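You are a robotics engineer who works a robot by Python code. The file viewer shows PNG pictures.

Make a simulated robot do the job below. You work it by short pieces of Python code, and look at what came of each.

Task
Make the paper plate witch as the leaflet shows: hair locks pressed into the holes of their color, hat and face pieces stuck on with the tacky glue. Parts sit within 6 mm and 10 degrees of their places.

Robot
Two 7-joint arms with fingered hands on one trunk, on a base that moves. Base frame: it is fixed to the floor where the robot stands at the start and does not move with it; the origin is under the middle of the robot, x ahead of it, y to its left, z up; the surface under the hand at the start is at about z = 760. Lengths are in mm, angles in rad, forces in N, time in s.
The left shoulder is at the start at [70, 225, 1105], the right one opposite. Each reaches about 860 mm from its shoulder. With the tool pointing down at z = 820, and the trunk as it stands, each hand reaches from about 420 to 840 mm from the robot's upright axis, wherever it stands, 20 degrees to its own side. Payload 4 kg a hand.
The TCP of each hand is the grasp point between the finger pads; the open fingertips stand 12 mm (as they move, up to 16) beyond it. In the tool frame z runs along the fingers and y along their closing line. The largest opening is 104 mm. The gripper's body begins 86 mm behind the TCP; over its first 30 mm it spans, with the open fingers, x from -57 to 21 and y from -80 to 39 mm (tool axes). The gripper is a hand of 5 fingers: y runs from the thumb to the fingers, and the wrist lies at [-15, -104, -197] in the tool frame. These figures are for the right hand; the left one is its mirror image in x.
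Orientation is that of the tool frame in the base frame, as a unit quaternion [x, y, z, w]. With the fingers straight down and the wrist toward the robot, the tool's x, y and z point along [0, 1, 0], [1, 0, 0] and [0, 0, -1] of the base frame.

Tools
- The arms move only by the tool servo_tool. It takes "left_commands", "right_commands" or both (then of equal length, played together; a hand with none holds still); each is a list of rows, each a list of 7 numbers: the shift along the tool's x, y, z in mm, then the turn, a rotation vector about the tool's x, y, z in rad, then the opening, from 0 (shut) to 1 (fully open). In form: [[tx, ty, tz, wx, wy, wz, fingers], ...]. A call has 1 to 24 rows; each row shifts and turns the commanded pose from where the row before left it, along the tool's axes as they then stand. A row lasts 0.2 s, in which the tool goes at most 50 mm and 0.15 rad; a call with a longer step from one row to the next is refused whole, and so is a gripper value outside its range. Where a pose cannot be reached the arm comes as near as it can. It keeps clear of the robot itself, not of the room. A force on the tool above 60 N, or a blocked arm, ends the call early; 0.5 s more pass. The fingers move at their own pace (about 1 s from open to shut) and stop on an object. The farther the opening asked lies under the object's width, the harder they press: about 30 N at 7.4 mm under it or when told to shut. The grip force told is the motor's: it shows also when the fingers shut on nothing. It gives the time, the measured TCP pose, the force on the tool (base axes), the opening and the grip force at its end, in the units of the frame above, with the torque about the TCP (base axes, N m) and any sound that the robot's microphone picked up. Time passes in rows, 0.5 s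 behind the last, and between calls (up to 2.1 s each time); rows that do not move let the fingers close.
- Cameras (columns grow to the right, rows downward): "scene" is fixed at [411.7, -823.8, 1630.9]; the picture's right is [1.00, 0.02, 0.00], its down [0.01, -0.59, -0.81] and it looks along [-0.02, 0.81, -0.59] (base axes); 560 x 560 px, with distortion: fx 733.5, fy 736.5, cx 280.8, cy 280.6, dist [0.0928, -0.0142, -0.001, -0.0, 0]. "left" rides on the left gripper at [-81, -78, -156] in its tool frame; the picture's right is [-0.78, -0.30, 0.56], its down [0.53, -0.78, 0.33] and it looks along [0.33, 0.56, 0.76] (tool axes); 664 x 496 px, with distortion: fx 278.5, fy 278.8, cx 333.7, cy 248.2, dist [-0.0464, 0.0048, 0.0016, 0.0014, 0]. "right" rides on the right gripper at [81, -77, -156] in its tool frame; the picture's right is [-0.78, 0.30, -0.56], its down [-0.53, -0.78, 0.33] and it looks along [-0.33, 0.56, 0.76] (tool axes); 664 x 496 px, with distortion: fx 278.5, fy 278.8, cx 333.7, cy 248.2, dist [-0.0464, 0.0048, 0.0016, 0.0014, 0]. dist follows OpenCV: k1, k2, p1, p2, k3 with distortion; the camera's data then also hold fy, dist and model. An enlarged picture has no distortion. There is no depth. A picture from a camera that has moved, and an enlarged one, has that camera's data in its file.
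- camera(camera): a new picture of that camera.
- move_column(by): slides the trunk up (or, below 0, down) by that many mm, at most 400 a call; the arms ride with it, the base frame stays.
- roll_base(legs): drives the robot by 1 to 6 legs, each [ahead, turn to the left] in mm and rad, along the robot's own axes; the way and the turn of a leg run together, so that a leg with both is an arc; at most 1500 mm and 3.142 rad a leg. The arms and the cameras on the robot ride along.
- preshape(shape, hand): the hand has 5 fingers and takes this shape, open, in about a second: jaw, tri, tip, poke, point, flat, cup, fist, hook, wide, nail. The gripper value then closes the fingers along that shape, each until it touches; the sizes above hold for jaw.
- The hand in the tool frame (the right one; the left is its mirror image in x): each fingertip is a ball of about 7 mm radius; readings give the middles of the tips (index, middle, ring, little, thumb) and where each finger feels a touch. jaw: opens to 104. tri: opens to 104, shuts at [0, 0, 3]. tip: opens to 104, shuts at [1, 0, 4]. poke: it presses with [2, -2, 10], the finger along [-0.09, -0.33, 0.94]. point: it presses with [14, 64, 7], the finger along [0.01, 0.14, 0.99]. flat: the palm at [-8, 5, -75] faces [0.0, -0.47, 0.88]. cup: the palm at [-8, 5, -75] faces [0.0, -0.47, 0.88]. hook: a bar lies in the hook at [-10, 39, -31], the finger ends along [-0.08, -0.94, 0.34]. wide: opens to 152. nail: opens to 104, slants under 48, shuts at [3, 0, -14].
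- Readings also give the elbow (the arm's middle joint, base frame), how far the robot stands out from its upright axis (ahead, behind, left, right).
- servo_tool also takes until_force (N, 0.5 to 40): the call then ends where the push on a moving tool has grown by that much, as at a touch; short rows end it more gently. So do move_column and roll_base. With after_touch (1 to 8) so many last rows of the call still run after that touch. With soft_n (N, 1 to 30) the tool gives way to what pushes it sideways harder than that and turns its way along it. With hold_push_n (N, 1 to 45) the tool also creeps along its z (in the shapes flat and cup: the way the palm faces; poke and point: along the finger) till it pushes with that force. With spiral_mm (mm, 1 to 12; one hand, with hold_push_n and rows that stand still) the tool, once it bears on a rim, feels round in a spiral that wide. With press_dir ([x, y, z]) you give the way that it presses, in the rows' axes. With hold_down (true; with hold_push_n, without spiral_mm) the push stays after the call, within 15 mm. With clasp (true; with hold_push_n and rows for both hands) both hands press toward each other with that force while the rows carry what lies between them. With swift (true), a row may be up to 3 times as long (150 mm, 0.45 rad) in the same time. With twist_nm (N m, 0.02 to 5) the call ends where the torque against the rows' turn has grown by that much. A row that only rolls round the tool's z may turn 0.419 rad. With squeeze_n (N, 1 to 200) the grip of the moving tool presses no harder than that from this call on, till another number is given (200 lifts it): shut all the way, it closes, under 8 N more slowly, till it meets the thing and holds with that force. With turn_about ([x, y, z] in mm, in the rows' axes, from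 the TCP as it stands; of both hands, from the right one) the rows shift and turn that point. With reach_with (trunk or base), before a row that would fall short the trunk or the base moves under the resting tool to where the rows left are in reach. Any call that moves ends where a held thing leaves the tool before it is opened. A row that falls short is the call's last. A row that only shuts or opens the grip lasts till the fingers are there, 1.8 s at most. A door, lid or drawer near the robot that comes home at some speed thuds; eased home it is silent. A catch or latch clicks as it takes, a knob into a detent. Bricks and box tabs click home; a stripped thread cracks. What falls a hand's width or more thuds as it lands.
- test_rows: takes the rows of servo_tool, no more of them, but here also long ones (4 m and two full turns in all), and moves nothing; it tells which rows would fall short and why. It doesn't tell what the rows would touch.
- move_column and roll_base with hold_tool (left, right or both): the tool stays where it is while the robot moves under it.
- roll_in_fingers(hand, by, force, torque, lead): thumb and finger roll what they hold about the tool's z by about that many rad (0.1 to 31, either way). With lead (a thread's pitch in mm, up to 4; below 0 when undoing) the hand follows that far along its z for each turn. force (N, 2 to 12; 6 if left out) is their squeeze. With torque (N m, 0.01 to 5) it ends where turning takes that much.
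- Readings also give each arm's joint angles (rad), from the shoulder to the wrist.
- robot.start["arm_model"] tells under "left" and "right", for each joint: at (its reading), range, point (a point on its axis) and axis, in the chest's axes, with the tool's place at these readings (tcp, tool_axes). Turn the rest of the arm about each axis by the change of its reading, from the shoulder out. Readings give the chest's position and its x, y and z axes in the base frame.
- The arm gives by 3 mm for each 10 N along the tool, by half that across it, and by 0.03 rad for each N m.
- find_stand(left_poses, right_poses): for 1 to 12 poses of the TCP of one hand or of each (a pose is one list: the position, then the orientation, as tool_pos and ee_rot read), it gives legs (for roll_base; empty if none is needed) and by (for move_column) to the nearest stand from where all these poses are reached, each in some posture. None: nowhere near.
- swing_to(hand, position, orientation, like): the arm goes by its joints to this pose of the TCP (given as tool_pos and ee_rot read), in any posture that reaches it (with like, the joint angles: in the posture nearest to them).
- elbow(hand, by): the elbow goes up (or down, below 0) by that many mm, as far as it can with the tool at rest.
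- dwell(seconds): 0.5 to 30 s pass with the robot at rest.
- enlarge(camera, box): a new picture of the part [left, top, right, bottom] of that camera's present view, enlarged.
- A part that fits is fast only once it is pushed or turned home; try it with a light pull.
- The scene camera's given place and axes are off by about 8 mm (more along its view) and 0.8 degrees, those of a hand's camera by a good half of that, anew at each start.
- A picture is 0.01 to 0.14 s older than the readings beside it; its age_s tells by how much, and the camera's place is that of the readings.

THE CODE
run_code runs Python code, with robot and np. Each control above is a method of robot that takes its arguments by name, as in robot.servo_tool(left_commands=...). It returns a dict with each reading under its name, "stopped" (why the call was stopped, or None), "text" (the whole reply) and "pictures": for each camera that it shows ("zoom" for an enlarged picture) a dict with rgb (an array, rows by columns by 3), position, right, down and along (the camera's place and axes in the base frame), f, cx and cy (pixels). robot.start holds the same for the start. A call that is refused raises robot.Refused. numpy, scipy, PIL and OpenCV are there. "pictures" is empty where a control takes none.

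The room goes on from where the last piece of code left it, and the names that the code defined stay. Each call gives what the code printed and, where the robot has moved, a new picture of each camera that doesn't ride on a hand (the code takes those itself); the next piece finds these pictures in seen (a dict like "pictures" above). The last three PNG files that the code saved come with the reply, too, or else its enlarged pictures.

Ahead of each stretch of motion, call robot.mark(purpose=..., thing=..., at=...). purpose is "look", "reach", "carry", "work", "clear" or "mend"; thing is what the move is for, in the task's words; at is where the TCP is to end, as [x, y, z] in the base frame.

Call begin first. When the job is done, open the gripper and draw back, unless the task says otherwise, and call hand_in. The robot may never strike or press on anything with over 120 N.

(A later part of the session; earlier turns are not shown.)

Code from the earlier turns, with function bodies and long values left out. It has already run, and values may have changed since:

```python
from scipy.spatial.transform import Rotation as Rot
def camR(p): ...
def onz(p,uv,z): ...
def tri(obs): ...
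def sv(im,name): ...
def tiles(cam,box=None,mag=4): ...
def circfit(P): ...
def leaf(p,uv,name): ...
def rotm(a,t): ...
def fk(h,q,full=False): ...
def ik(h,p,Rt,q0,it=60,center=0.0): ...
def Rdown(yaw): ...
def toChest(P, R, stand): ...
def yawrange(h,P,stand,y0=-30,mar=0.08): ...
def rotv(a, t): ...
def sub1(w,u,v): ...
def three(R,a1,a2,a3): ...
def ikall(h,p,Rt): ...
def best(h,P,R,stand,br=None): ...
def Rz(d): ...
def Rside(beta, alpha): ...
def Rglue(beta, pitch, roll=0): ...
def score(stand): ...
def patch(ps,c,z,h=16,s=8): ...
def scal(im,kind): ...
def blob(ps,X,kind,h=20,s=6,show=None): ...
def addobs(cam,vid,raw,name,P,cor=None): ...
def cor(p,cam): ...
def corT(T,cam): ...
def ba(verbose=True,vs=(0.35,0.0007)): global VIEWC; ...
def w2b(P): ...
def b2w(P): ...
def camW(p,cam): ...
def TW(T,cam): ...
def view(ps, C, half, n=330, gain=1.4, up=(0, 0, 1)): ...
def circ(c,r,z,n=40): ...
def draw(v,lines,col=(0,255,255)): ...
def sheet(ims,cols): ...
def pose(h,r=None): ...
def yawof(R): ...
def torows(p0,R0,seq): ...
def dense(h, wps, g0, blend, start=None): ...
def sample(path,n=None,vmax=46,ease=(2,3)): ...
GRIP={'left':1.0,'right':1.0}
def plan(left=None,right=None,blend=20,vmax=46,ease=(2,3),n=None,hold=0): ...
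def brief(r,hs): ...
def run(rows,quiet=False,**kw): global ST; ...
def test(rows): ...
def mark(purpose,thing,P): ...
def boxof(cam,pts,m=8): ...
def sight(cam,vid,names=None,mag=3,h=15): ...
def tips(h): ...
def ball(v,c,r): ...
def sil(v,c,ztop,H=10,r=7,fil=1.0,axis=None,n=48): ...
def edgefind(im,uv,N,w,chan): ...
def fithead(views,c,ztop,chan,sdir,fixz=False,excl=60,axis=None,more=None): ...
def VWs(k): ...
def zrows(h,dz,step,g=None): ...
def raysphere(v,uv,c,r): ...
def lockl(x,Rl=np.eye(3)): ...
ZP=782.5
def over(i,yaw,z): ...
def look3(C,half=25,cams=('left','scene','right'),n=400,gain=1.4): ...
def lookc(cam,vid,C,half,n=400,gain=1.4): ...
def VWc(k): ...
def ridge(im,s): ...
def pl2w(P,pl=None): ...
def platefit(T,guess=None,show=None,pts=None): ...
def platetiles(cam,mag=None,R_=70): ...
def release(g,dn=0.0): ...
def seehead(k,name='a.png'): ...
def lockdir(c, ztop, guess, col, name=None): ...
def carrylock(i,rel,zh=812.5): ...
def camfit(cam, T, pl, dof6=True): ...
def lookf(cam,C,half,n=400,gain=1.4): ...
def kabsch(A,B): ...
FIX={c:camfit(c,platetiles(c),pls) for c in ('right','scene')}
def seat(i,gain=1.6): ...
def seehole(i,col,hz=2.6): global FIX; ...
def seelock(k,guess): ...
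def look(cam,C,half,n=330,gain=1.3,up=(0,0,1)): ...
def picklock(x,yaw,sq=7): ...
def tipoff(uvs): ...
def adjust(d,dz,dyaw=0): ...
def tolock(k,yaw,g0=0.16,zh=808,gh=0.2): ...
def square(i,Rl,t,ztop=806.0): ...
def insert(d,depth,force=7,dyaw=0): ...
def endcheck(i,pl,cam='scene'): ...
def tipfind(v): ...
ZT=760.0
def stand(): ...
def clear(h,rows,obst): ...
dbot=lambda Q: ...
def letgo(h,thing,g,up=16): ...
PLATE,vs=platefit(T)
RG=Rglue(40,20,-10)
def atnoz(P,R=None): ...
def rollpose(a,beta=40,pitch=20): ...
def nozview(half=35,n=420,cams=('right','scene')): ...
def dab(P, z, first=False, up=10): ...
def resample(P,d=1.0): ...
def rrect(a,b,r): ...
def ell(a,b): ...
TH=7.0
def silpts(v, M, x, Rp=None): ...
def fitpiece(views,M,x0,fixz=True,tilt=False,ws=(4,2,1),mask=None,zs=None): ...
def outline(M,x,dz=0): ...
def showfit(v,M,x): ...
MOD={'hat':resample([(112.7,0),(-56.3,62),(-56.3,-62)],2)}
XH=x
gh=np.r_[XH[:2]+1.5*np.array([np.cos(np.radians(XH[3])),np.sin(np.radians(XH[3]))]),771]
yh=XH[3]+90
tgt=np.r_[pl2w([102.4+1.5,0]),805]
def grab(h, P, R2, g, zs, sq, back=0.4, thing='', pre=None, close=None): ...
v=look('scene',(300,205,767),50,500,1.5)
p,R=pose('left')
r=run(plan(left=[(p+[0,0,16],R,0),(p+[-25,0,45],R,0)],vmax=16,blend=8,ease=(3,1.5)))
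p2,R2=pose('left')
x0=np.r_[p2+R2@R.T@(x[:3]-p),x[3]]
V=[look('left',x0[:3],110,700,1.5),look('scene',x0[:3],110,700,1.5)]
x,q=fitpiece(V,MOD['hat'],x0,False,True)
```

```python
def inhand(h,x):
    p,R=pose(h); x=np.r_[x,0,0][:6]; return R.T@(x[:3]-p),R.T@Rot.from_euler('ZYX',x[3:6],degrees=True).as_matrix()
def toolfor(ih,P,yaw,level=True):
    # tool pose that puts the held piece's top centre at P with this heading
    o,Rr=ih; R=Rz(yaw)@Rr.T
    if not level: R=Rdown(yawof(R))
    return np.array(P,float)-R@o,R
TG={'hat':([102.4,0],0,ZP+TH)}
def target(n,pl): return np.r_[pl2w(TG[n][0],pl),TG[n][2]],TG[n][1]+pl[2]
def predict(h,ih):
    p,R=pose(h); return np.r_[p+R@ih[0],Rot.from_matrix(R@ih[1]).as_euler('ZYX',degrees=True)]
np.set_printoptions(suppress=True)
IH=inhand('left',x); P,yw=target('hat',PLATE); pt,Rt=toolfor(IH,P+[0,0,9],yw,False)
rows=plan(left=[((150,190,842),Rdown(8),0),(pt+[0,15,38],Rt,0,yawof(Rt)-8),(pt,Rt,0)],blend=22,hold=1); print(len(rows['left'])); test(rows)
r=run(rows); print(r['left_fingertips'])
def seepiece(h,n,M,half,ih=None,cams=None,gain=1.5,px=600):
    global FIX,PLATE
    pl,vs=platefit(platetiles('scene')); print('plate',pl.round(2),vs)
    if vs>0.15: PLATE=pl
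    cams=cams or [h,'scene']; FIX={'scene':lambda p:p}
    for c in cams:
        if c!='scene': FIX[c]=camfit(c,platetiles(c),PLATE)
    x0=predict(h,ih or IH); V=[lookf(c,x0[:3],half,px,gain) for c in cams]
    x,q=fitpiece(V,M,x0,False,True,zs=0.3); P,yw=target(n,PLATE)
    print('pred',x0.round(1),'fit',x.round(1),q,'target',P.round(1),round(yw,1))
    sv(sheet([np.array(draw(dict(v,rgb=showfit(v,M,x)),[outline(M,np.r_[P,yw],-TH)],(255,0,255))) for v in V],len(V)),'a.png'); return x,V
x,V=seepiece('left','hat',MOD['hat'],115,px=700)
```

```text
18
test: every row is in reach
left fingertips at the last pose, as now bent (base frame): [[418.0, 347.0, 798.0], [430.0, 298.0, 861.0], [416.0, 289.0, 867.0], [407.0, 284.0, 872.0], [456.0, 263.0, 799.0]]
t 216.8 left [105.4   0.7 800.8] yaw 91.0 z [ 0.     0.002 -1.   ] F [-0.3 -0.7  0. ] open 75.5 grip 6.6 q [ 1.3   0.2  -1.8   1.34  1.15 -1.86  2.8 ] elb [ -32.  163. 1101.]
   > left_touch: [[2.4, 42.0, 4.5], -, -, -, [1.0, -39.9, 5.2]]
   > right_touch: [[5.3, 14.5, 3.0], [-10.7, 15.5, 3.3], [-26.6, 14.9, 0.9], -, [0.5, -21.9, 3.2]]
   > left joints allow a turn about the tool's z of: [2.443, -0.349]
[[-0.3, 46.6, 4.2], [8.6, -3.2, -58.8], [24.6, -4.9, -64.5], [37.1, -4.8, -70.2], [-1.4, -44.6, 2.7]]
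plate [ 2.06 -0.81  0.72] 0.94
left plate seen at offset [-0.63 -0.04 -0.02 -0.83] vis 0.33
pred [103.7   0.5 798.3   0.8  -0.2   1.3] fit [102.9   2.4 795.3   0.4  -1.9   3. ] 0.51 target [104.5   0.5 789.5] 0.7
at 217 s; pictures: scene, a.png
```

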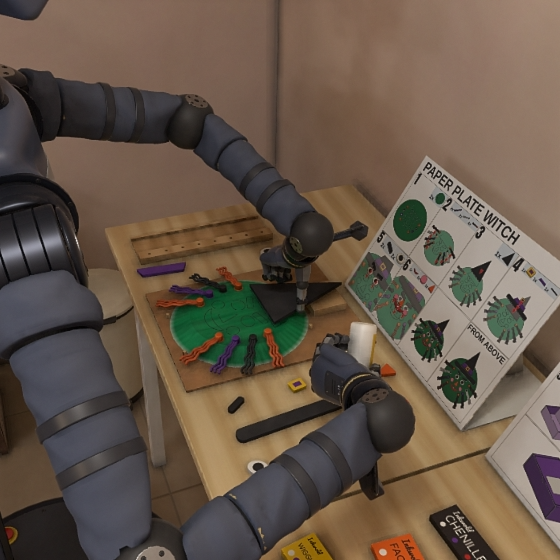

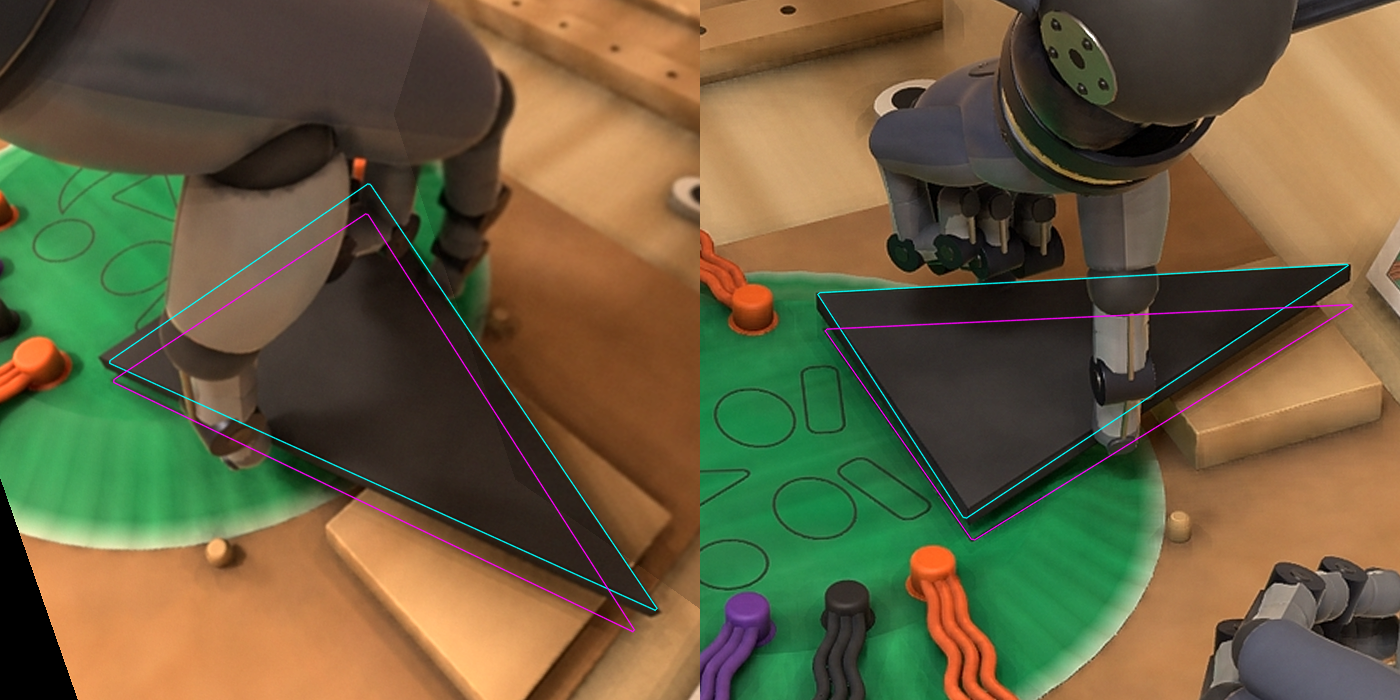

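```python
A,e=tri([(V[0],(659,608)),(V[1],(649,264))]); B,e2=tri([(V[0],(101,357)),(V[1],(268,509))]); print(A,e,B,e2, np.linalg.norm(A-B))
C=onz(V[1],(117,293),B[2]); print(C,np.linalg.norm(C-B),np.linalg.norm(C-A)); print('target corners',pl2w([[215.5,0],[46,-62],[46,62]]).round(1))
```

```text
[215.3936084    4.07044678 798.38186587] [np.float64(0.31962497434105314), np.float64(0.3196249743410512)] [ 48.06462414 -60.98929063 794.80251583] [np.float64(0.14530857435107072), np.float64(0.1453085743510129)] 179.5677313831814
[ 47.02496658  65.82822877 794.80251583] 126.82178091348786 179.37345102042894
target corners [[217.5   1.9]
 [ 48.8 -62.2]
 [ 47.3  61.8]]
at 217 s; pictures: none, as the robot has not moved
```

```python
def lay(h,thing,d,gap,dyaw=0,force=3,Rc=None,about=None):
    p,R=pose(h); mark('carry',thing,p+[d[0],d[1],-gap]); Rc=Rz(dyaw) if Rc is None else Rc; c=p if about is None else np.array(about)
    R2=Rc@R; p2=c+Rc@(p-c)+[d[0],d[1],-min(1.5,max(0,gap-4))]; tot=gap+5-(p[2]-p2[2]); n=int(np.ceil(tot/1.6))
    m=max(1,int(np.ceil(Rot.from_matrix(Rc).magnitude()/0.1))); rv=Rot.from_matrix(Rc).as_rotvec()
    seq=[(p+(p2-p)*(k+1)/m,Rot.from_rotvec(rv*(k+1)/m).as_matrix()@R,0) for k in range(m)]+[(p2-[0,0,tot*k/n],R2,0) for k in range(1,n+1)]
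    r=run({h:torows(p,R,seq)},until_force=force); print(np.array(r[h+'_fingertips'])[[0,4]].tolist()); return r
r=lay('left','hat',(1.0,-1.7),5.3)
P,yw=target('hat',PLATE); v=look('scene',P+[15,0,0],115,900,1.5); sv(draw(v,[outline(MOD['hat'],np.r_[P,yw])]),'a.png')
```

```text
STOPPED stopped in row 7 (left hand): the force on the tool changed by as much as was asked; the commanded pose now lies on the row's line, as far along as the tool got
t 219.0 left [107.4  -2.6 792.5] yaw 90.9 z [ 0.     0.002 -1.   ] F [ 0.2 -0.5  1.2] open 74.4 grip 6.9 q [ 1.29  0.18 -1.8   1.31  1.14 -1.84  2.79] elb [ -33.  160. 1096.]
   > left_touch: [[2.4, 42.7, 3.6], -, -, -, [2.5, -40.1, 4.1]]
   > right_touch: [[5.5, 15.2, 3.0], [-9.9, 14.7, 3.5], [-26.3, 14.9, 1.8], -, [0.0, -22.1, 3.6]]
   > left joints allow a turn about the tool's z of: [2.618, -0.349]
   > stopped in row 7 (left hand): the force on the tool changed by as much as was asked; the commanded pose now lies on the row's line, as far along as the tool got
[[-0.3, 46.6, 4.2], [0.3, -44.3, 2.9]]
at 219 s; pictures: scene, a.png
```

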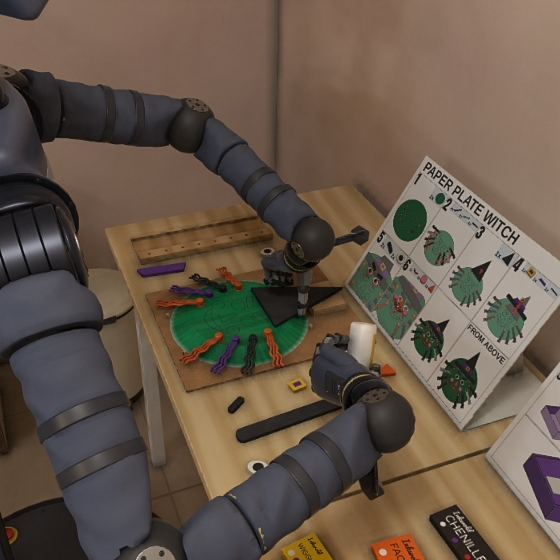

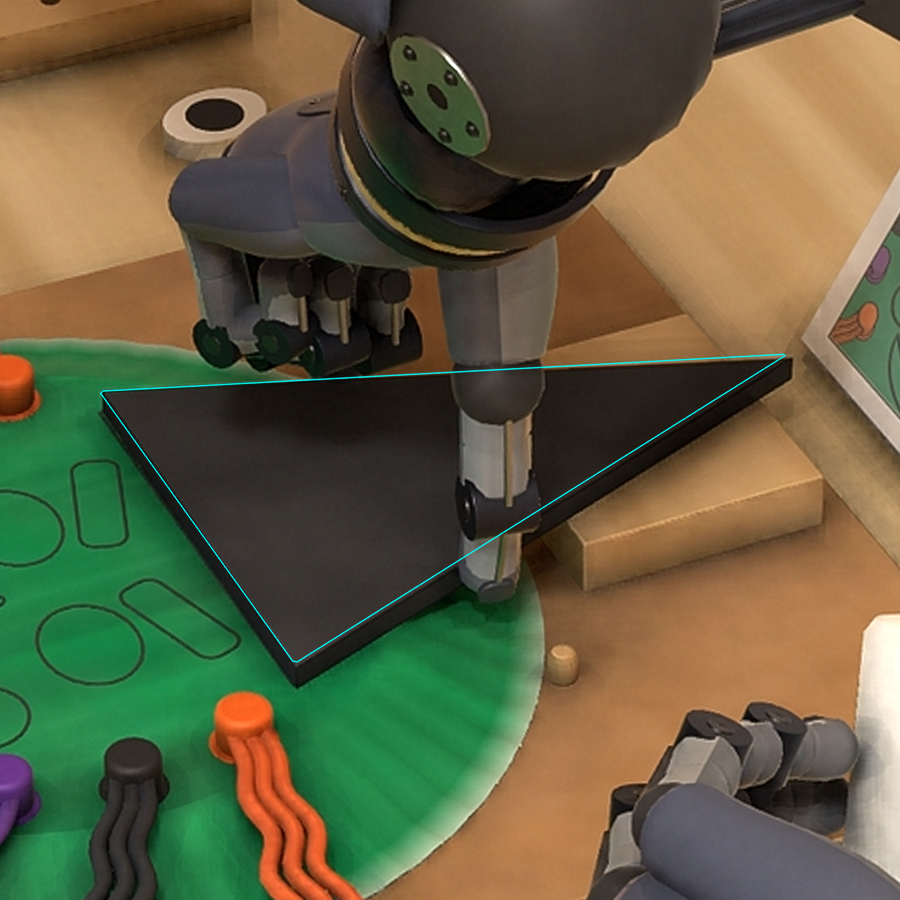

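```python
def combo(a,b,delay):
    # a, b: rows of the two hands; b starts after `delay` rows
    (ha,ra),(hb,rb)=list(a.items())[0],list(b.items())[0]; z=lambda g:[0,0,0,0,0,0,g]
    rb=[z(GRIP[hb])]*delay+rb; n=max(len(ra),len(rb))
    return {ha:ra+[z(ra[-1][6])]*(n-len(ra)),hb:rb+[z(rb[-1][6])]*(n-len(rb))}
def gap(rows):
    S={}
    for h in rows:
        p,R=pose(h); sx=1 if h=='right' else -1; pts=np.array([[0,0,0],[0,55,0],[0,-55,0],[-30,40,-60],[-10,-30,-100],[81,-77,-156],[-15,-104,-197]]+([[-65,0,5]] if h=='right' else []))*[sx,1,1]; L=[]
        for r in rows[h]: p=p+R@r[:3]; R=R@Rot.from_rotvec(r[3:6]).as_matrix(); L.append(p+pts@R.T)
        S[h]=np.array(L)
    return np.linalg.norm(S['left'][:,:,None]-S['right'][:,None],axis=3).min((1,2)).round()
letgo('left','hat',0.92,18)
p,R=pose('left'); WAIT=np.array([-30,220,880.])
a=plan(left=[(p+[0,10,45],R,0.92),(WAIT,Rdown(-50),0.36,-140)],blend=20,vmax=48)
b=plan(right=[(atnoz(np.r_[pl2w([59,-30]),ZP+TH+45]),RG,0),(atnoz(np.r_[pl2w([59,-30]),ZP+TH+12]),RG,0)],blend=20)
rows=combo(a,b,len(a['left'])-len(b['right'])); print(len(rows['left']),gap(rows)); test(rows)
```

```text
20 [209. 229. 245. 253. 254. 261. 271. 286. 305. 324. 329. 323. 313. 301.
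 260. 221. 182. 151. 147. 152.]
test: every row is in reach
left fingertips at the last pose, as now bent (base frame): [[274.0, 430.0, 877.0], [227.0, 464.0, 928.0], [232.0, 480.0, 936.0], [236.0, 490.0, 943.0], [177.0, 480.0, 878.0]]
right fingertips at the last pose, as now bent (base frame): [[394.0, 294.0, 841.0], [394.0, 302.0, 855.0], [392.0, 304.0, 872.0], [392.0, 297.0, 892.0], [436.0, 277.0, 854.0]]
at 221 s; pictures: scene
```

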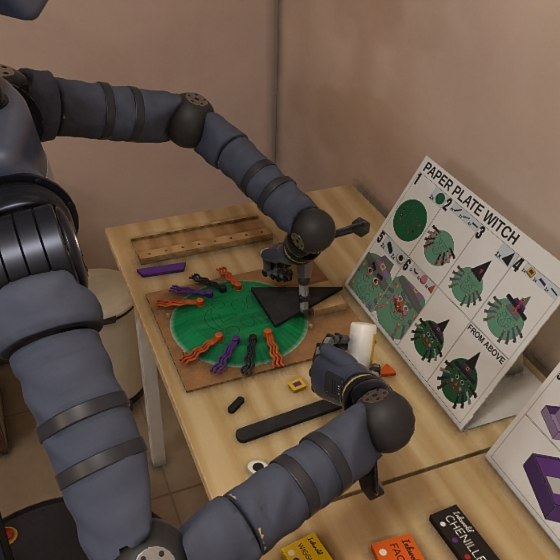

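```python
WAIT=np.array([-30,245,880.])
a=plan(left=[(p+[0,10,45],R,0.92),(WAIT,Rdown(-50),0.36,-140)],blend=20,vmax=48)
rows=combo(a,b,len(a['left'])-len(b['right']))
mark('carry','tacky glue',atnoz(np.r_[pl2w([59,-30]),ZP+TH+12]))
r=run(rows)
MOD['hat']=resample([(113.6,0),(-56.4,62),(-56.4,-62)],2)
P,yw=target('hat',PLATE); v=look('left',P,120,800,1.5); sv(draw(v,[outline(MOD['hat'],np.r_[P,yw])]),'a.png')
print(platefit(platetiles('left')))
```

```text
t 225.2 left [-28.1 247.2 880.4] yaw -50.3 z [ 0.005 -0.007 -1.   ] F [-0.3  0.   0.2] open 37.6 grip 0.0 q [ 1.82  1.67 -2.2   2.07  1.77 -0.69 -0.67] elb [-358.  449. 1176.]
t 225.2 right [ 72.8  -6.4 850.2] yaw 133.5 z [ 0.72   0.606 -0.337] F [-0.3  0.1 -0.5] open 26.8 grip 9.5 q [ 0.4   0.3  -0.82  1.72 -1.89  0.79  0.85] elb [-210. -420.  904.]
   > right_touch: [[6.1, 15.2, 3.0], [-11.3, 14.7, 2.6], [-26.7, 13.9, 0.6], -, [-0.6, -21.6, 3.5]]
   > left joints allow a turn about the tool's z of: [2.967, -2.793]
   > right joints allow a turn about the tool's z of: [1.571, -3.142]
(array([-0.90805216,  1.10235887,  0.04171413]), np.float64(0.87))
at 225 s; pictures: scene, a.png
```

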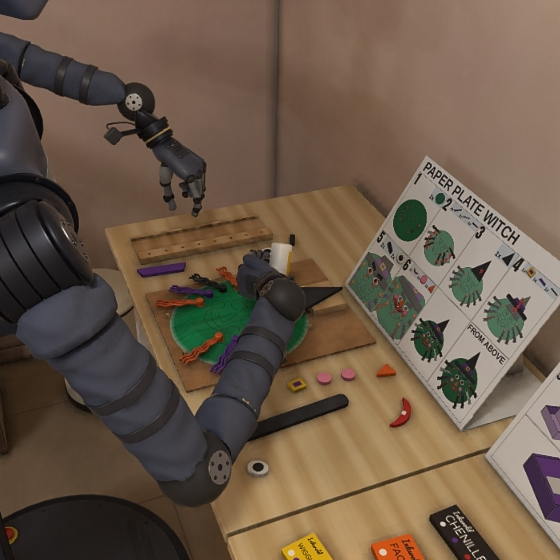

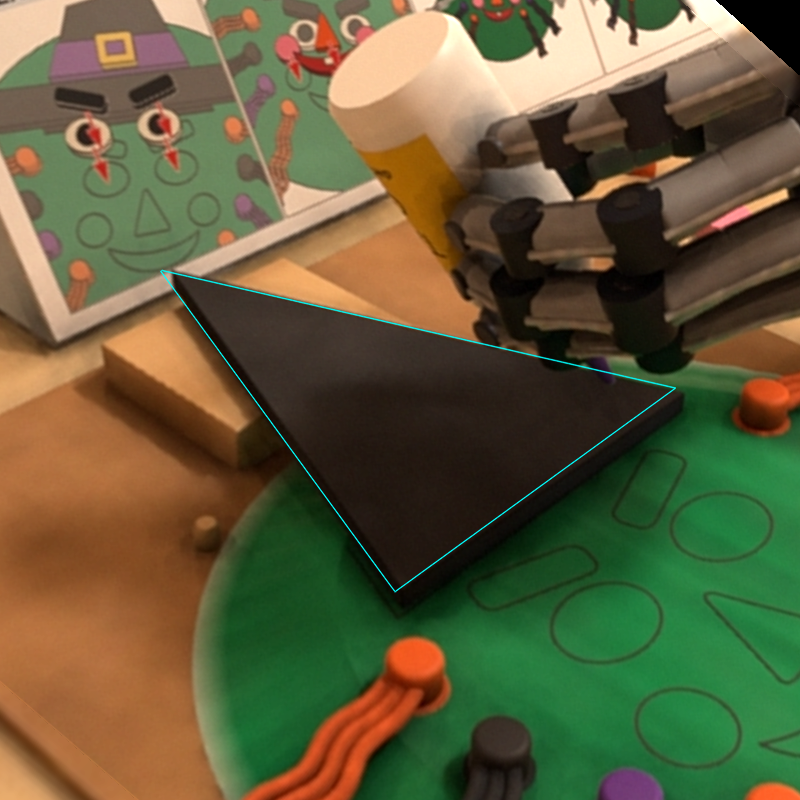

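```python
def w2pl(x,pl): return np.r_[(np.array(x[:2])-pl[:2])@Rz(pl[2])[:2,:2],x[2],x[3]-pl[2]]
pl,vs=platefit(platetiles('scene')); print(pl,vs)
FIX={'left':camfit('left',platetiles('left'),pl),'scene':lambda p:p}
P,yw=target('hat',pl); v=lookf('left',P,120,800,1.5); x,q=fitpiece([v],MOD['hat'],np.r_[P,yw],ws=(2,1)); print('hat on plate',w2pl(x,pl).round(1),q)
if vs>0.3: PLATE=pl
for q_ in ([59,-30],[88,-22],[88,22],[59,30]): dab(pl2w(q_),ZP+TH)
v=look('left',(74,0,790),60,600,1.4); sv(v['rgb'],'a.png')
```

```text
[ 2.02323913 -0.66796626  0.74486246] 0.6
left plate seen at offset [-3.1   2.13 -0.68  0.34] vis 0.85
hat on plate [101.9  -2.1 789.5   0. ] 0.84
dab [ 61.4 -29.9] tip now [ 61.2 -29.  796. ] ['a touch in row 6; it went on from row 8']
dab [ 90.3 -21.5] tip now [ 91.3 -21.2 796.7] ['a touch in row 7; it went on from row 8']
dab [89.7 22.5] tip now [ 88.6  21.1 795.7] ['a touch in row 6; it went on from row 7']
dab [60.6 30.1] tip now [ 61.8  30.5 794. ] ['a touch in row 7; it went on from row 8']
at 238 s; pictures: scene, a.png
```

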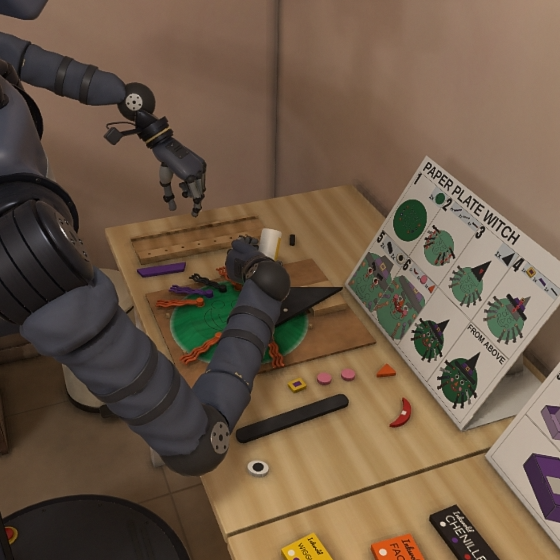

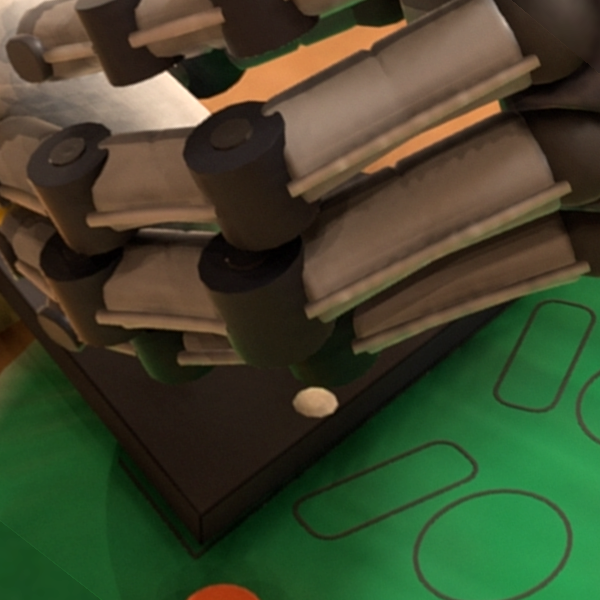

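```python
MOD['brim']=resample(rrect(26,200,9),2); MOD['band']=resample([(12,41.6),(-12,50.4),(-12,-50.4),(12,-41.6)],1); MOD['buckle']=resample(rrect(22,26,1.5),0.7)
T=VWs('S3'); v=view(T,(0,-262,765),110,800); xb,q=fitpiece([v],MOD['brim'],(0,-262,767,-87),ws=(6,3,1)); print(xb.round(1),q); sv(showfit(v,MOD['brim'],xb),'a.png')
FAR=np.array([60,-470,905.])
p,R=pose('right'); b=plan(right=[(p+[0,-30,55],RG,0),(FAR,RG,0)],blend=20)
hov=np.r_[xb[:2],797]; a=plan(left=[(hov+[0,60,60],Rdown(xb[3]),0.36),(hov,Rdown(xb[3]),0.36)],blend=25,ease=(2,3.5),hold=1)
rows=combo(b,a,4); print(len(rows['left']),gap(rows)); test(rows)
```

```text
[   1.4 -263.2  767.   -86.1   -0.    -0. ] 0.92
19 [126. 139. 178. 221. 244. 249. 244. 240. 236. 233. 229. 226. 217. 196.
 170. 155. 142. 136. 136.]
test: every row is in reach
left fingertips at the last pose, as now bent (base frame): [[457.0, -3.0, 791.0], [452.0, 28.0, 843.0], [465.0, 37.0, 851.0], [474.0, 43.0, 857.0], [433.0, 44.0, 792.0]]
right fingertips at the last pose, as now bent (base frame): [[564.0, -138.0, 895.0], [564.0, -131.0, 911.0], [563.0, -128.0, 927.0], [562.0, -135.0, 947.0], [606.0, -155.0, 909.0]]
at 238 s; pictures: scene, a.png
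```

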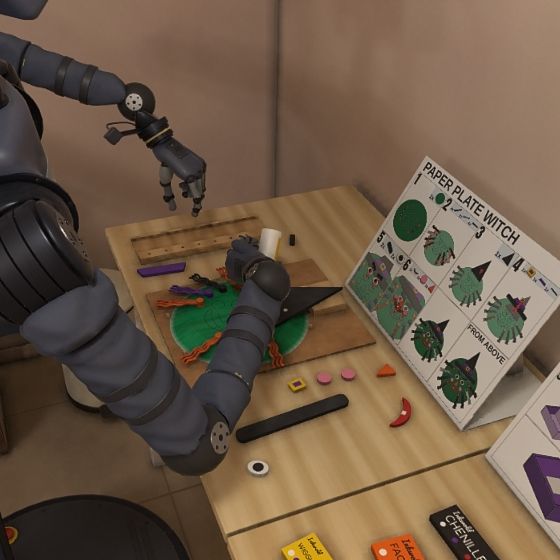

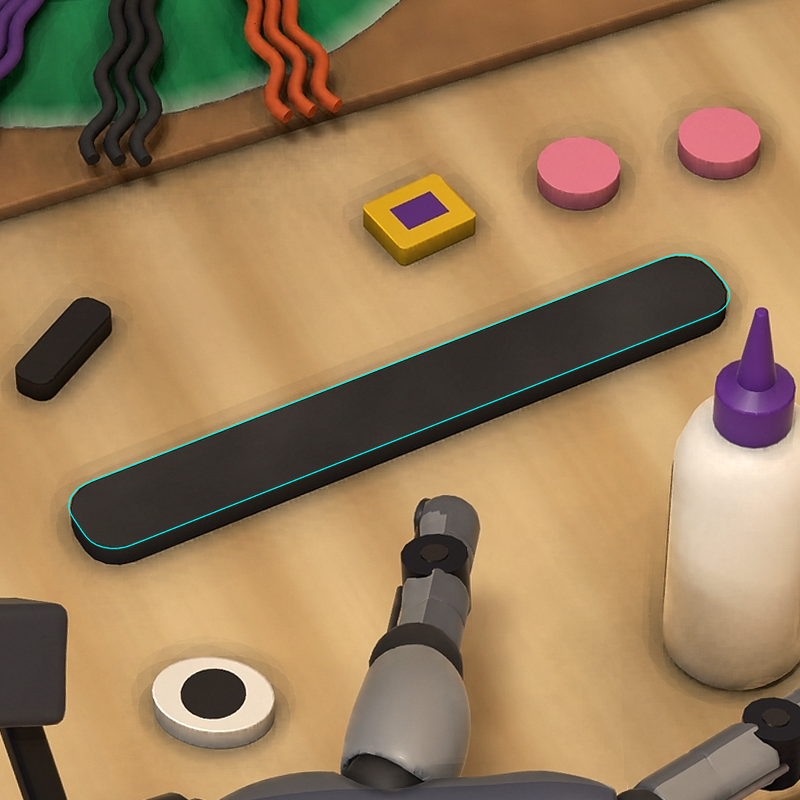

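```python
mark('reach','hat brim',hov)
r=run(rows)
def seeflat(h,M,x0,half,px=700,gain=1.4,name='a.png',ws=(4,2,1)):
    v=look(h,np.array(x0[:3])-[0,0,3],half,px,gain); x,q=fitpiece([v],M,x0[:4],ws=ws); p,R=pose(h); print('piece',x[:4].round(1),q,'in tool',(R.T@(x[:3]-p)).round(1)); sv(showfit(v,M,x),name); return x
xb=seeflat('left',MOD['brim'],xb,110)
v=look('scene',(74,0,790),70,500,1.4); sv(v['rgb'],'b.png')
```

```text
t 242.5 right [  61.4 -470.   905.9] yaw 133.6 z [ 0.717  0.608 -0.342] F [-0.2 -0.5 -0.6] open 26.7 grip 10.4 q [ 0.08  1.05 -0.07  1.44 -0.89  1.46  0.08] elb [-314. -617. 1030.]
t 242.5 left [   2.  -264.9  794.6] yaw -86.0 z [-0.006  0.001 -1.   ] F [1.  0.2 1.3] open 37.6 grip 0.1 q [ 1.39  0.06 -1.98  1.51  1.37 -0.5   0.04] elb [ -25.  117. 1123.]
   > right_touch: [[6.2, 13.8, 2.6], [-10.7, 14.7, 3.0], [-26.2, 13.1, 1.0], -, [-0.5, -21.5, 2.9]]
   > left joints allow a turn about the tool's z of: [0.0, 0.0]
   > right joints allow a turn about the tool's z of: [5.585, -5.236]
piece [   1.1 -262.4  767.   -86.2] 0.56 in tool [-0.6 -2.6 27.6]
at 242 s; pictures: scene, a.png, b.png
```

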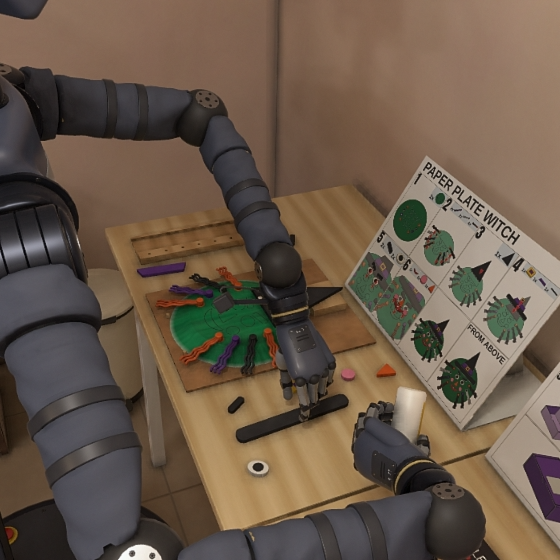

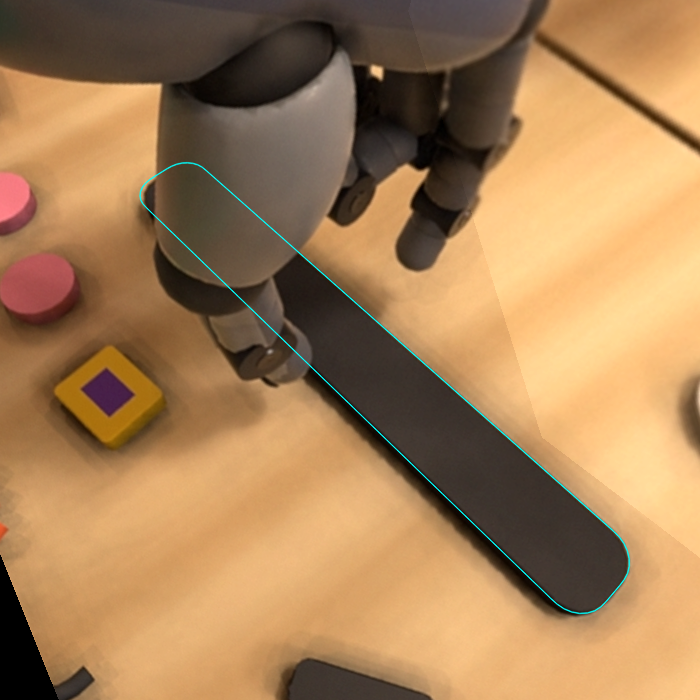

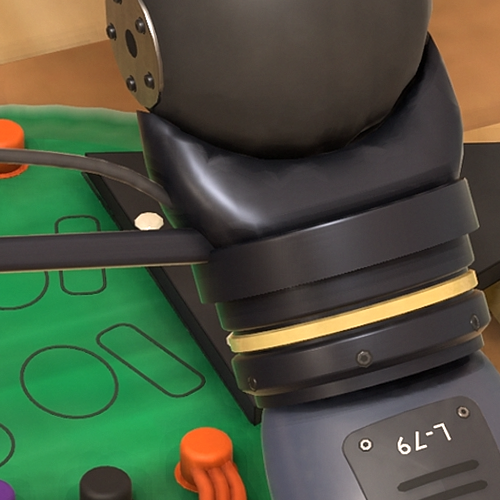

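```python
r=grab('left',xb[:2],Rdown(xb[3]),0.36,772.5,7,back=0.7,thing='hat brim')
xb=seeflat('left',MOD['brim'],xb,110)
v=look('scene',(*xb[:2],767),25,500,1.6); sv(v['rgb'],'b.png')
```

```text
t 246.6 left [   1.2 -260.9  773.6] yaw -86.5 z [ 0.007  0.005 -1.   ] F [0.  0.3 1.5] open 18.9 grip 5.4 q [ 1.35  0.06 -2.    1.48  1.34 -0.48  0.03] elb [ -24.  119. 1111.]
   > left_touch: [[0.5, 11.0, 5.8], -, -, -, [-0.5, -15.3, 6.9]]
   > right_touch: [[6.7, 13.7, 2.4], [-11.6, 14.9, 3.0], [-26.9, 13.6, 1.1], -, [-1.2, -22.1, 2.7]]
   > left joints allow a turn about the tool's z of: [0.0, 0.0]
   > a touch in row 7; it went on from row 9
[[0.2, 15.2, 3.7], [-0.8, -20.0, 3.5]]
piece [   0.2 -260.3  767.   -85.2] 0.23 in tool [-1.  -0.7  6.6]
at 247 s; pictures: scene, a.png, b.png
```

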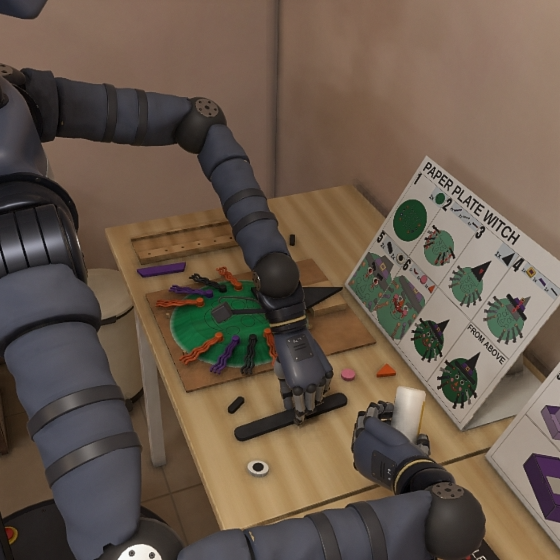

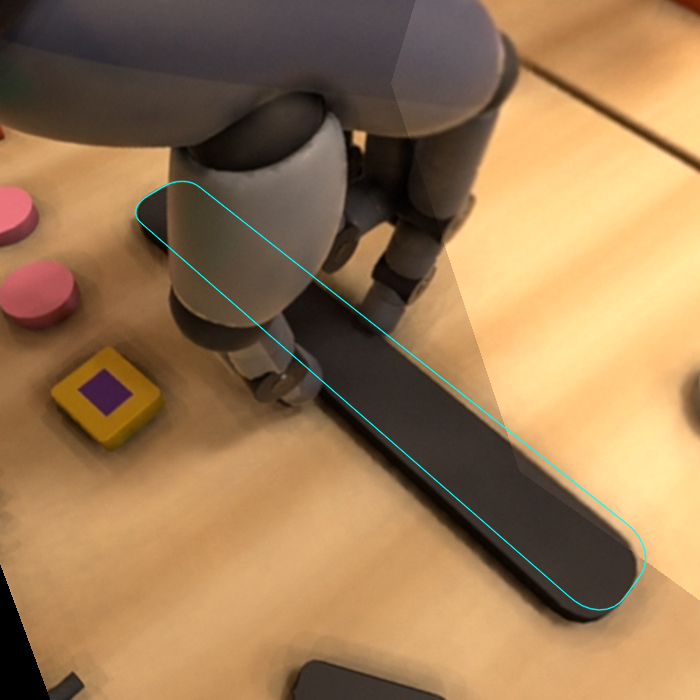

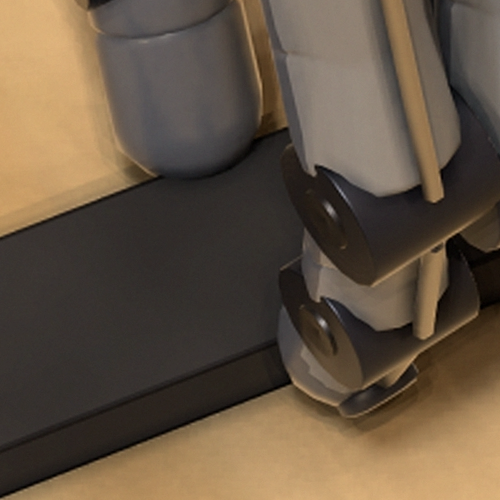

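```python
P,yw=np.r_[pl2w([59,-1]),ZP+2*TH],PLATE[2]; TG['brim']=([59,-1],0,ZP+2*TH)
mark('carry','hat brim',P)
p,R=pose('left'); r=run(plan(left=[(p+[0,0,14],R,0)],vmax=6,ease=(2,1))); print(np.array(r['left_fingertips'])[[0,4]].tolist())
p2,R2=pose('left'); x0=np.r_[xb[:2]+[0,-2],781,-86.5]
V=[look('left',x0[:3],110,700,1.5),look('scene',x0[:3],110,700,1.5)]
x,q=fitpiece(V,MOD['brim'],x0,False,True,ws=(5,3,1.5,1)); print(x0.round(1),x.round(1),q); sv(sheet([showfit(v,MOD['brim'],x) for v in V],2),'a.png')
```

```text
t 247.8 left [   2.6 -261.2  786.9] yaw -86.4 z [ 0.005  0.003 -1.   ] F [0.3 0.3 0.8] open 17.2 grip 7.4 q [ 1.37  0.07 -1.99  1.51  1.35 -0.5   0.04] elb [ -26.  124. 1119.]
   > left_touch: [[4.5, 11.0, 9.6], -, -, -, [4.9, -16.8, 10.8]]
   > right_touch: [[5.5, 13.7, 3.9], [-11.1, 14.4, 2.8], [-27.8, 13.6, 0.7], -, [-1.0, -22.1, 3.7]]
   > left joints allow a turn about the tool's z of: [0.0, 0.0]
[[-0.8, 9.7, 3.0], [-1.0, -15.0, 2.3]]
[   0.2 -262.3  781.   -86.5] [   0.7 -261.4  775.6  -86.9   19.6    1.5] 0.57
at 248 s; pictures: scene, a.png
```

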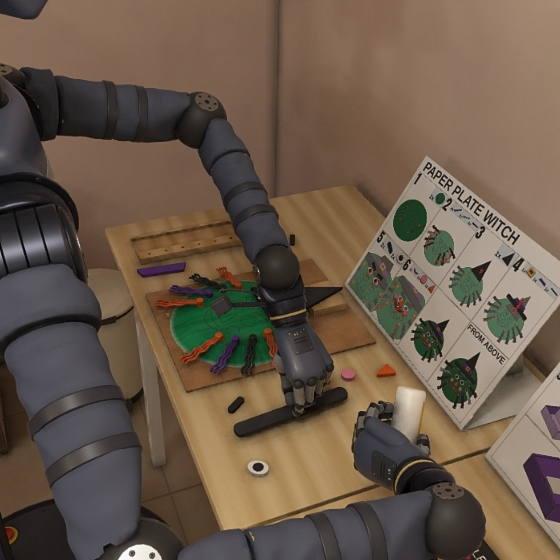

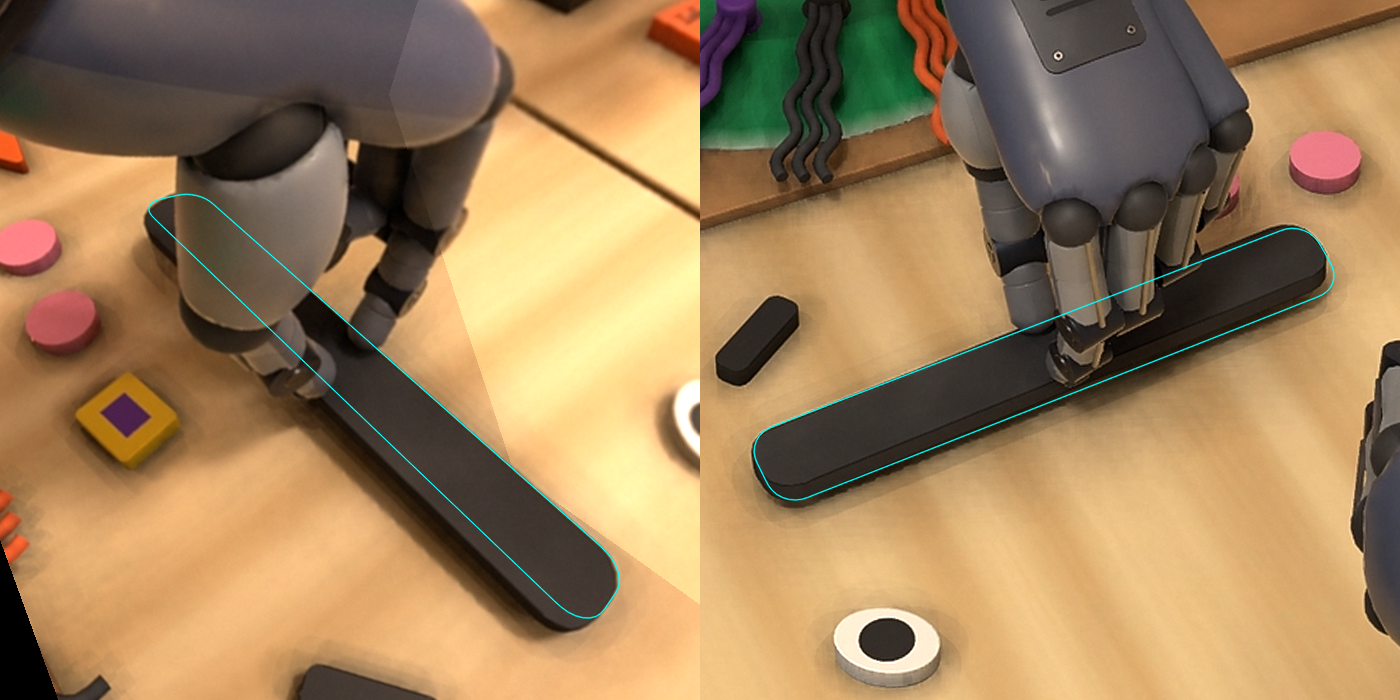

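```python
p,R=pose('left'); mark('mend','hat brim',p-[0,0,8])
r=run({'left':zrows('left',-14,2)+[[0,0,-0.5,0,0,0,0],[0,0,0,0,0,0,0.36],[0,0,-14,0,0,0,0.36]]},until_force=1.5,after_touch=3)
r=robot.preshape(shape='nail',hand='left'); ST=r; GRIP['left']=1.0; brief(r,['left']); print(r['left_fingertips'])
xb=seeflat('left',MOD['brim'],np.r_[xb[:2],767,-86.5],110)
```

```text
t 251.6 left [   1.3 -261.3  791.2] yaw -86.4 z [ 0.005  0.003 -1.   ] F [-0.7 -0.1  0.9] open 36.0 grip 0.0 q [ 1.37  0.07 -1.98  1.52  1.34 -0.51  0.04] elb [ -20.  125. 1121.]
   > right_touch: [[4.8, 14.3, 2.2], [-10.7, 14.5, 3.0], [-27.2, 13.8, 0.8], -, [-0.5, -22.6, 3.1]]
   > left joints allow a turn about the tool's z of: [0.0, 0.0]
   > a touch in row 7; it went on from row 8
t 252.5 left [   1.3 -261.5  791.1] yaw -86.5 z [ 0.005  0.005 -1.   ] F [-0.5 -0.1  0. ] open 99.3 grip 0.0 q [ 1.37  0.07 -1.98  1.52  1.34 -0.51  0.04] elb [ -20.  125. 1121.]
   > right_touch: [[5.4, 13.3, 3.1], [-10.8, 15.5, 3.4], [-26.6, 14.1, 1.4], -, [-1.7, -22.1, 2.7]]
[[0.1, 58.2, 2.4], [7.7, -3.9, -46.9], [25.8, -6.5, -55.0], [36.7, -8.2, -62.4], [0.7, -58.8, 2.2]]
piece [  -1.1 -258.9  767.   -87.2] 0.54 in tool [-2.3 -2.6 24.1]
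at 252 s; pictures: scene, a.png
```

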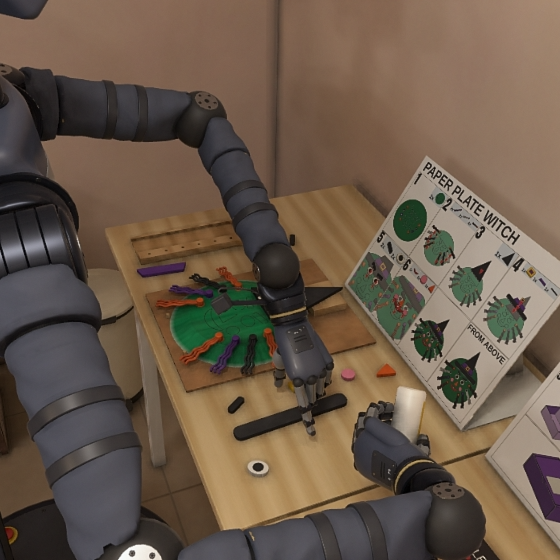

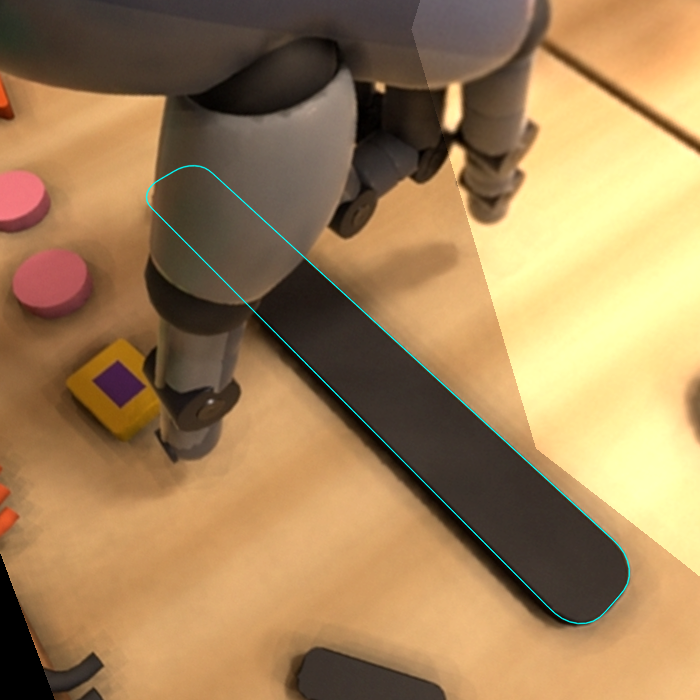

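```python
p,R=pose('left'); R2=Rdown(xb[3]); mark('reach','hat brim',np.r_[xb[:2],784])
r=run({'left':torows(p,R,[(np.r_[xb[:2],786],R2,0.36)])+[[0,0,0,0,0,0,0.36]]*2}); print(r['left_fingertips'])
V=look3(np.r_[xb[:2],780],40,('left','scene'),500); sv(sheet([v['rgb'] for v in V],2),'a.png')
```

```text
t 253.5 left [  -1.7 -259.7  785.6] yaw -87.0 z [-0.008 -0.001 -1.   ] F [ 0.1 -0.1 -0.1] open 41.1 grip 0.0 q [ 1.36  0.08 -1.98  1.51  1.37 -0.5   0.  ] elb [ -23.  126. 1116.]
   > left_mean force: [0.12, -0.29, -0.07]
   > right_mean force: [0.04, 0.23, -0.63]
   > right_touch: [[5.5, 14.4, 3.1], [-9.9, 14.7, 3.2], [-27.3, 13.6, 2.0], -, [-1.4, -22.5, 3.1]]
   > left joints allow a turn about the tool's z of: [0.0, 0.0]
[[-1.4, 28.1, -13.4], [7.7, -3.9, -46.9], [25.8, -6.5, -55.0], [36.7, -8.2, -62.4], [-1.2, -28.9, -13.9]]
at 253 s; pictures: scene, a.png
```

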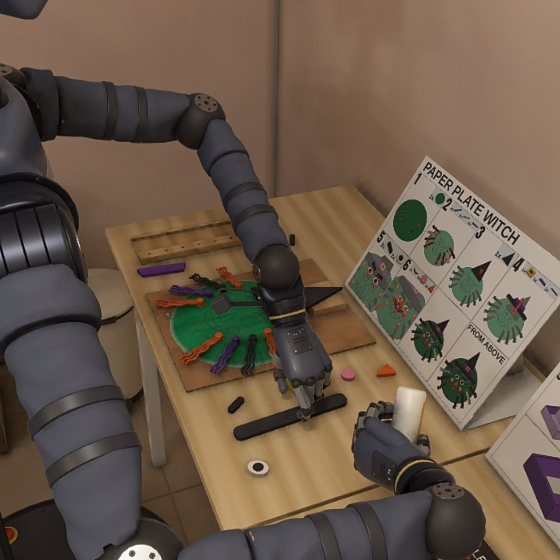

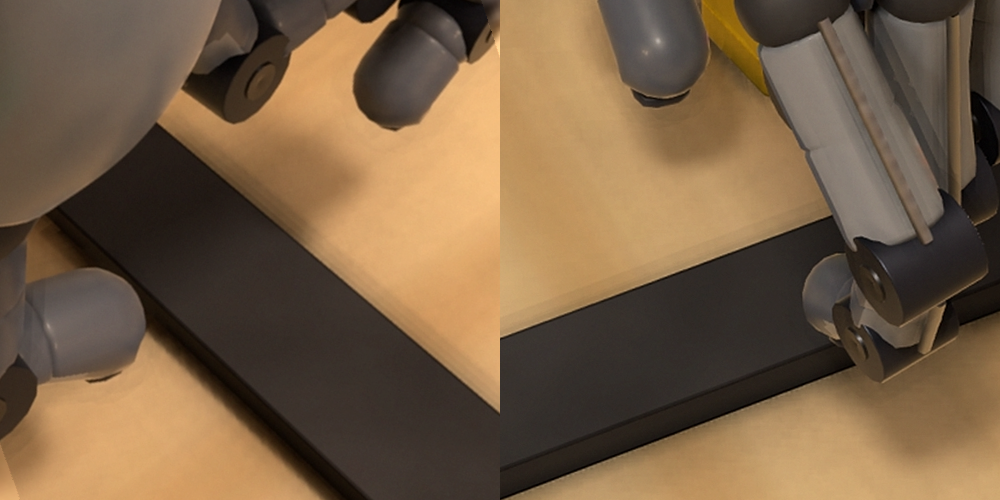

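```python
def nailgrab(h,P,R2,g,zs,thing,sq=5):
    # zs: surface height
    p,R=pose(h); off=np.array([-1.5 if h=='left' else 1.5,0,0]); t=np.r_[P[:2],0]-R2@off; mark('reach',thing,t+[0,0,zs-3])
    if p[2]>zs+14 or np.linalg.norm(p[:2]-t[:2])>4:
        run(plan(**{h:[(t+[0,0,zs+9],R2,g)]},vmax=25,blend=5,ease=(1,2)),quiet=True); p,R=pose(h)
    seq=[(t+[0,0,z],R2,g) for z in zs+np.array([5,2,0,-2,-3.5,-5,-6.5,-8,-9.5]) if z<p[2]-1]
    r=run({h:torows(p,R,seq)},until_force=3)
    r=run({h:[[0,0,0,0,0,0,0]]*2},squeeze_n=sq,hold_push_n=3); print(np.array(r[h+'_fingertips'])[[0,4]].tolist()); return r
r=nailgrab('left',xb[:2],R2,0.36,ZT,'hat brim')
V=look3(np.r_[xb[:2],766],35,('left','scene'),500); sv(sheet([v['rgb'] for v in V],2),'a.png')
```

```text
STOPPED stopped in row 9 (left hand): the force on the tool changed by as much as was asked; the commanded pose now lies on the row's line, as far along as the tool got
t 256.6 left [  -0.8 -260.6  753.7] yaw -87.3 z [ 0.005  0.005 -1.   ] F [1.1 1.1 2. ] open 37.3 grip 0.1 q [ 1.29  0.05 -2.    1.44  1.35 -0.47 -0.04] elb [ -29.  119. 1095.]
   > left_touch: [[-4.8, 22.9, -7.2], -, -, -, -]
   > right_touch: [[5.1, 14.8, 2.3], [-11.1, 15.0, 3.0], [-28.5, 12.7, 2.2], -, [-0.5, -22.1, 2.7]]
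   > left joints allow a turn about the tool's z of: [0.0, 0.0]
   > stopped in row 9 (left hand): the force on the tool changed by as much as was asked; the commanded pose now lies on the row's line, as far along as the tool got
t 258.5 left [  -0.4 -260.   753.9] yaw -87.6 z [ 0.005  0.005 -1.   ] F [-0.5  0.8  2.9] open 21.1 grip 5.1 q [ 1.29  0.06 -2.    1.44  1.35 -0.47 -0.04] elb [ -29.  119. 1095.]
   > left_mean force: [-0.28, 1.38, 3.6]
   > left_touch: [[-2.3, 12.1, -9.9], -, -, -, [-0.5, -14.5, -11.4]]
   > right_mean force: [-0.16, -0.04, -0.86]
   > right_touch: [[5.4, 14.4, 2.7], [-10.9, 14.7, 3.2], [-27.7, 12.6, 2.2], -, [-0.5, -21.2, 3.0]]
   > left joints allow a turn about the tool's z of: [0.0, 0.0]
[[-2.7, 16.7, -14.0], [-2.1, -19.9, -15.2]]
at 259 s; pictures: scene, a.png
```

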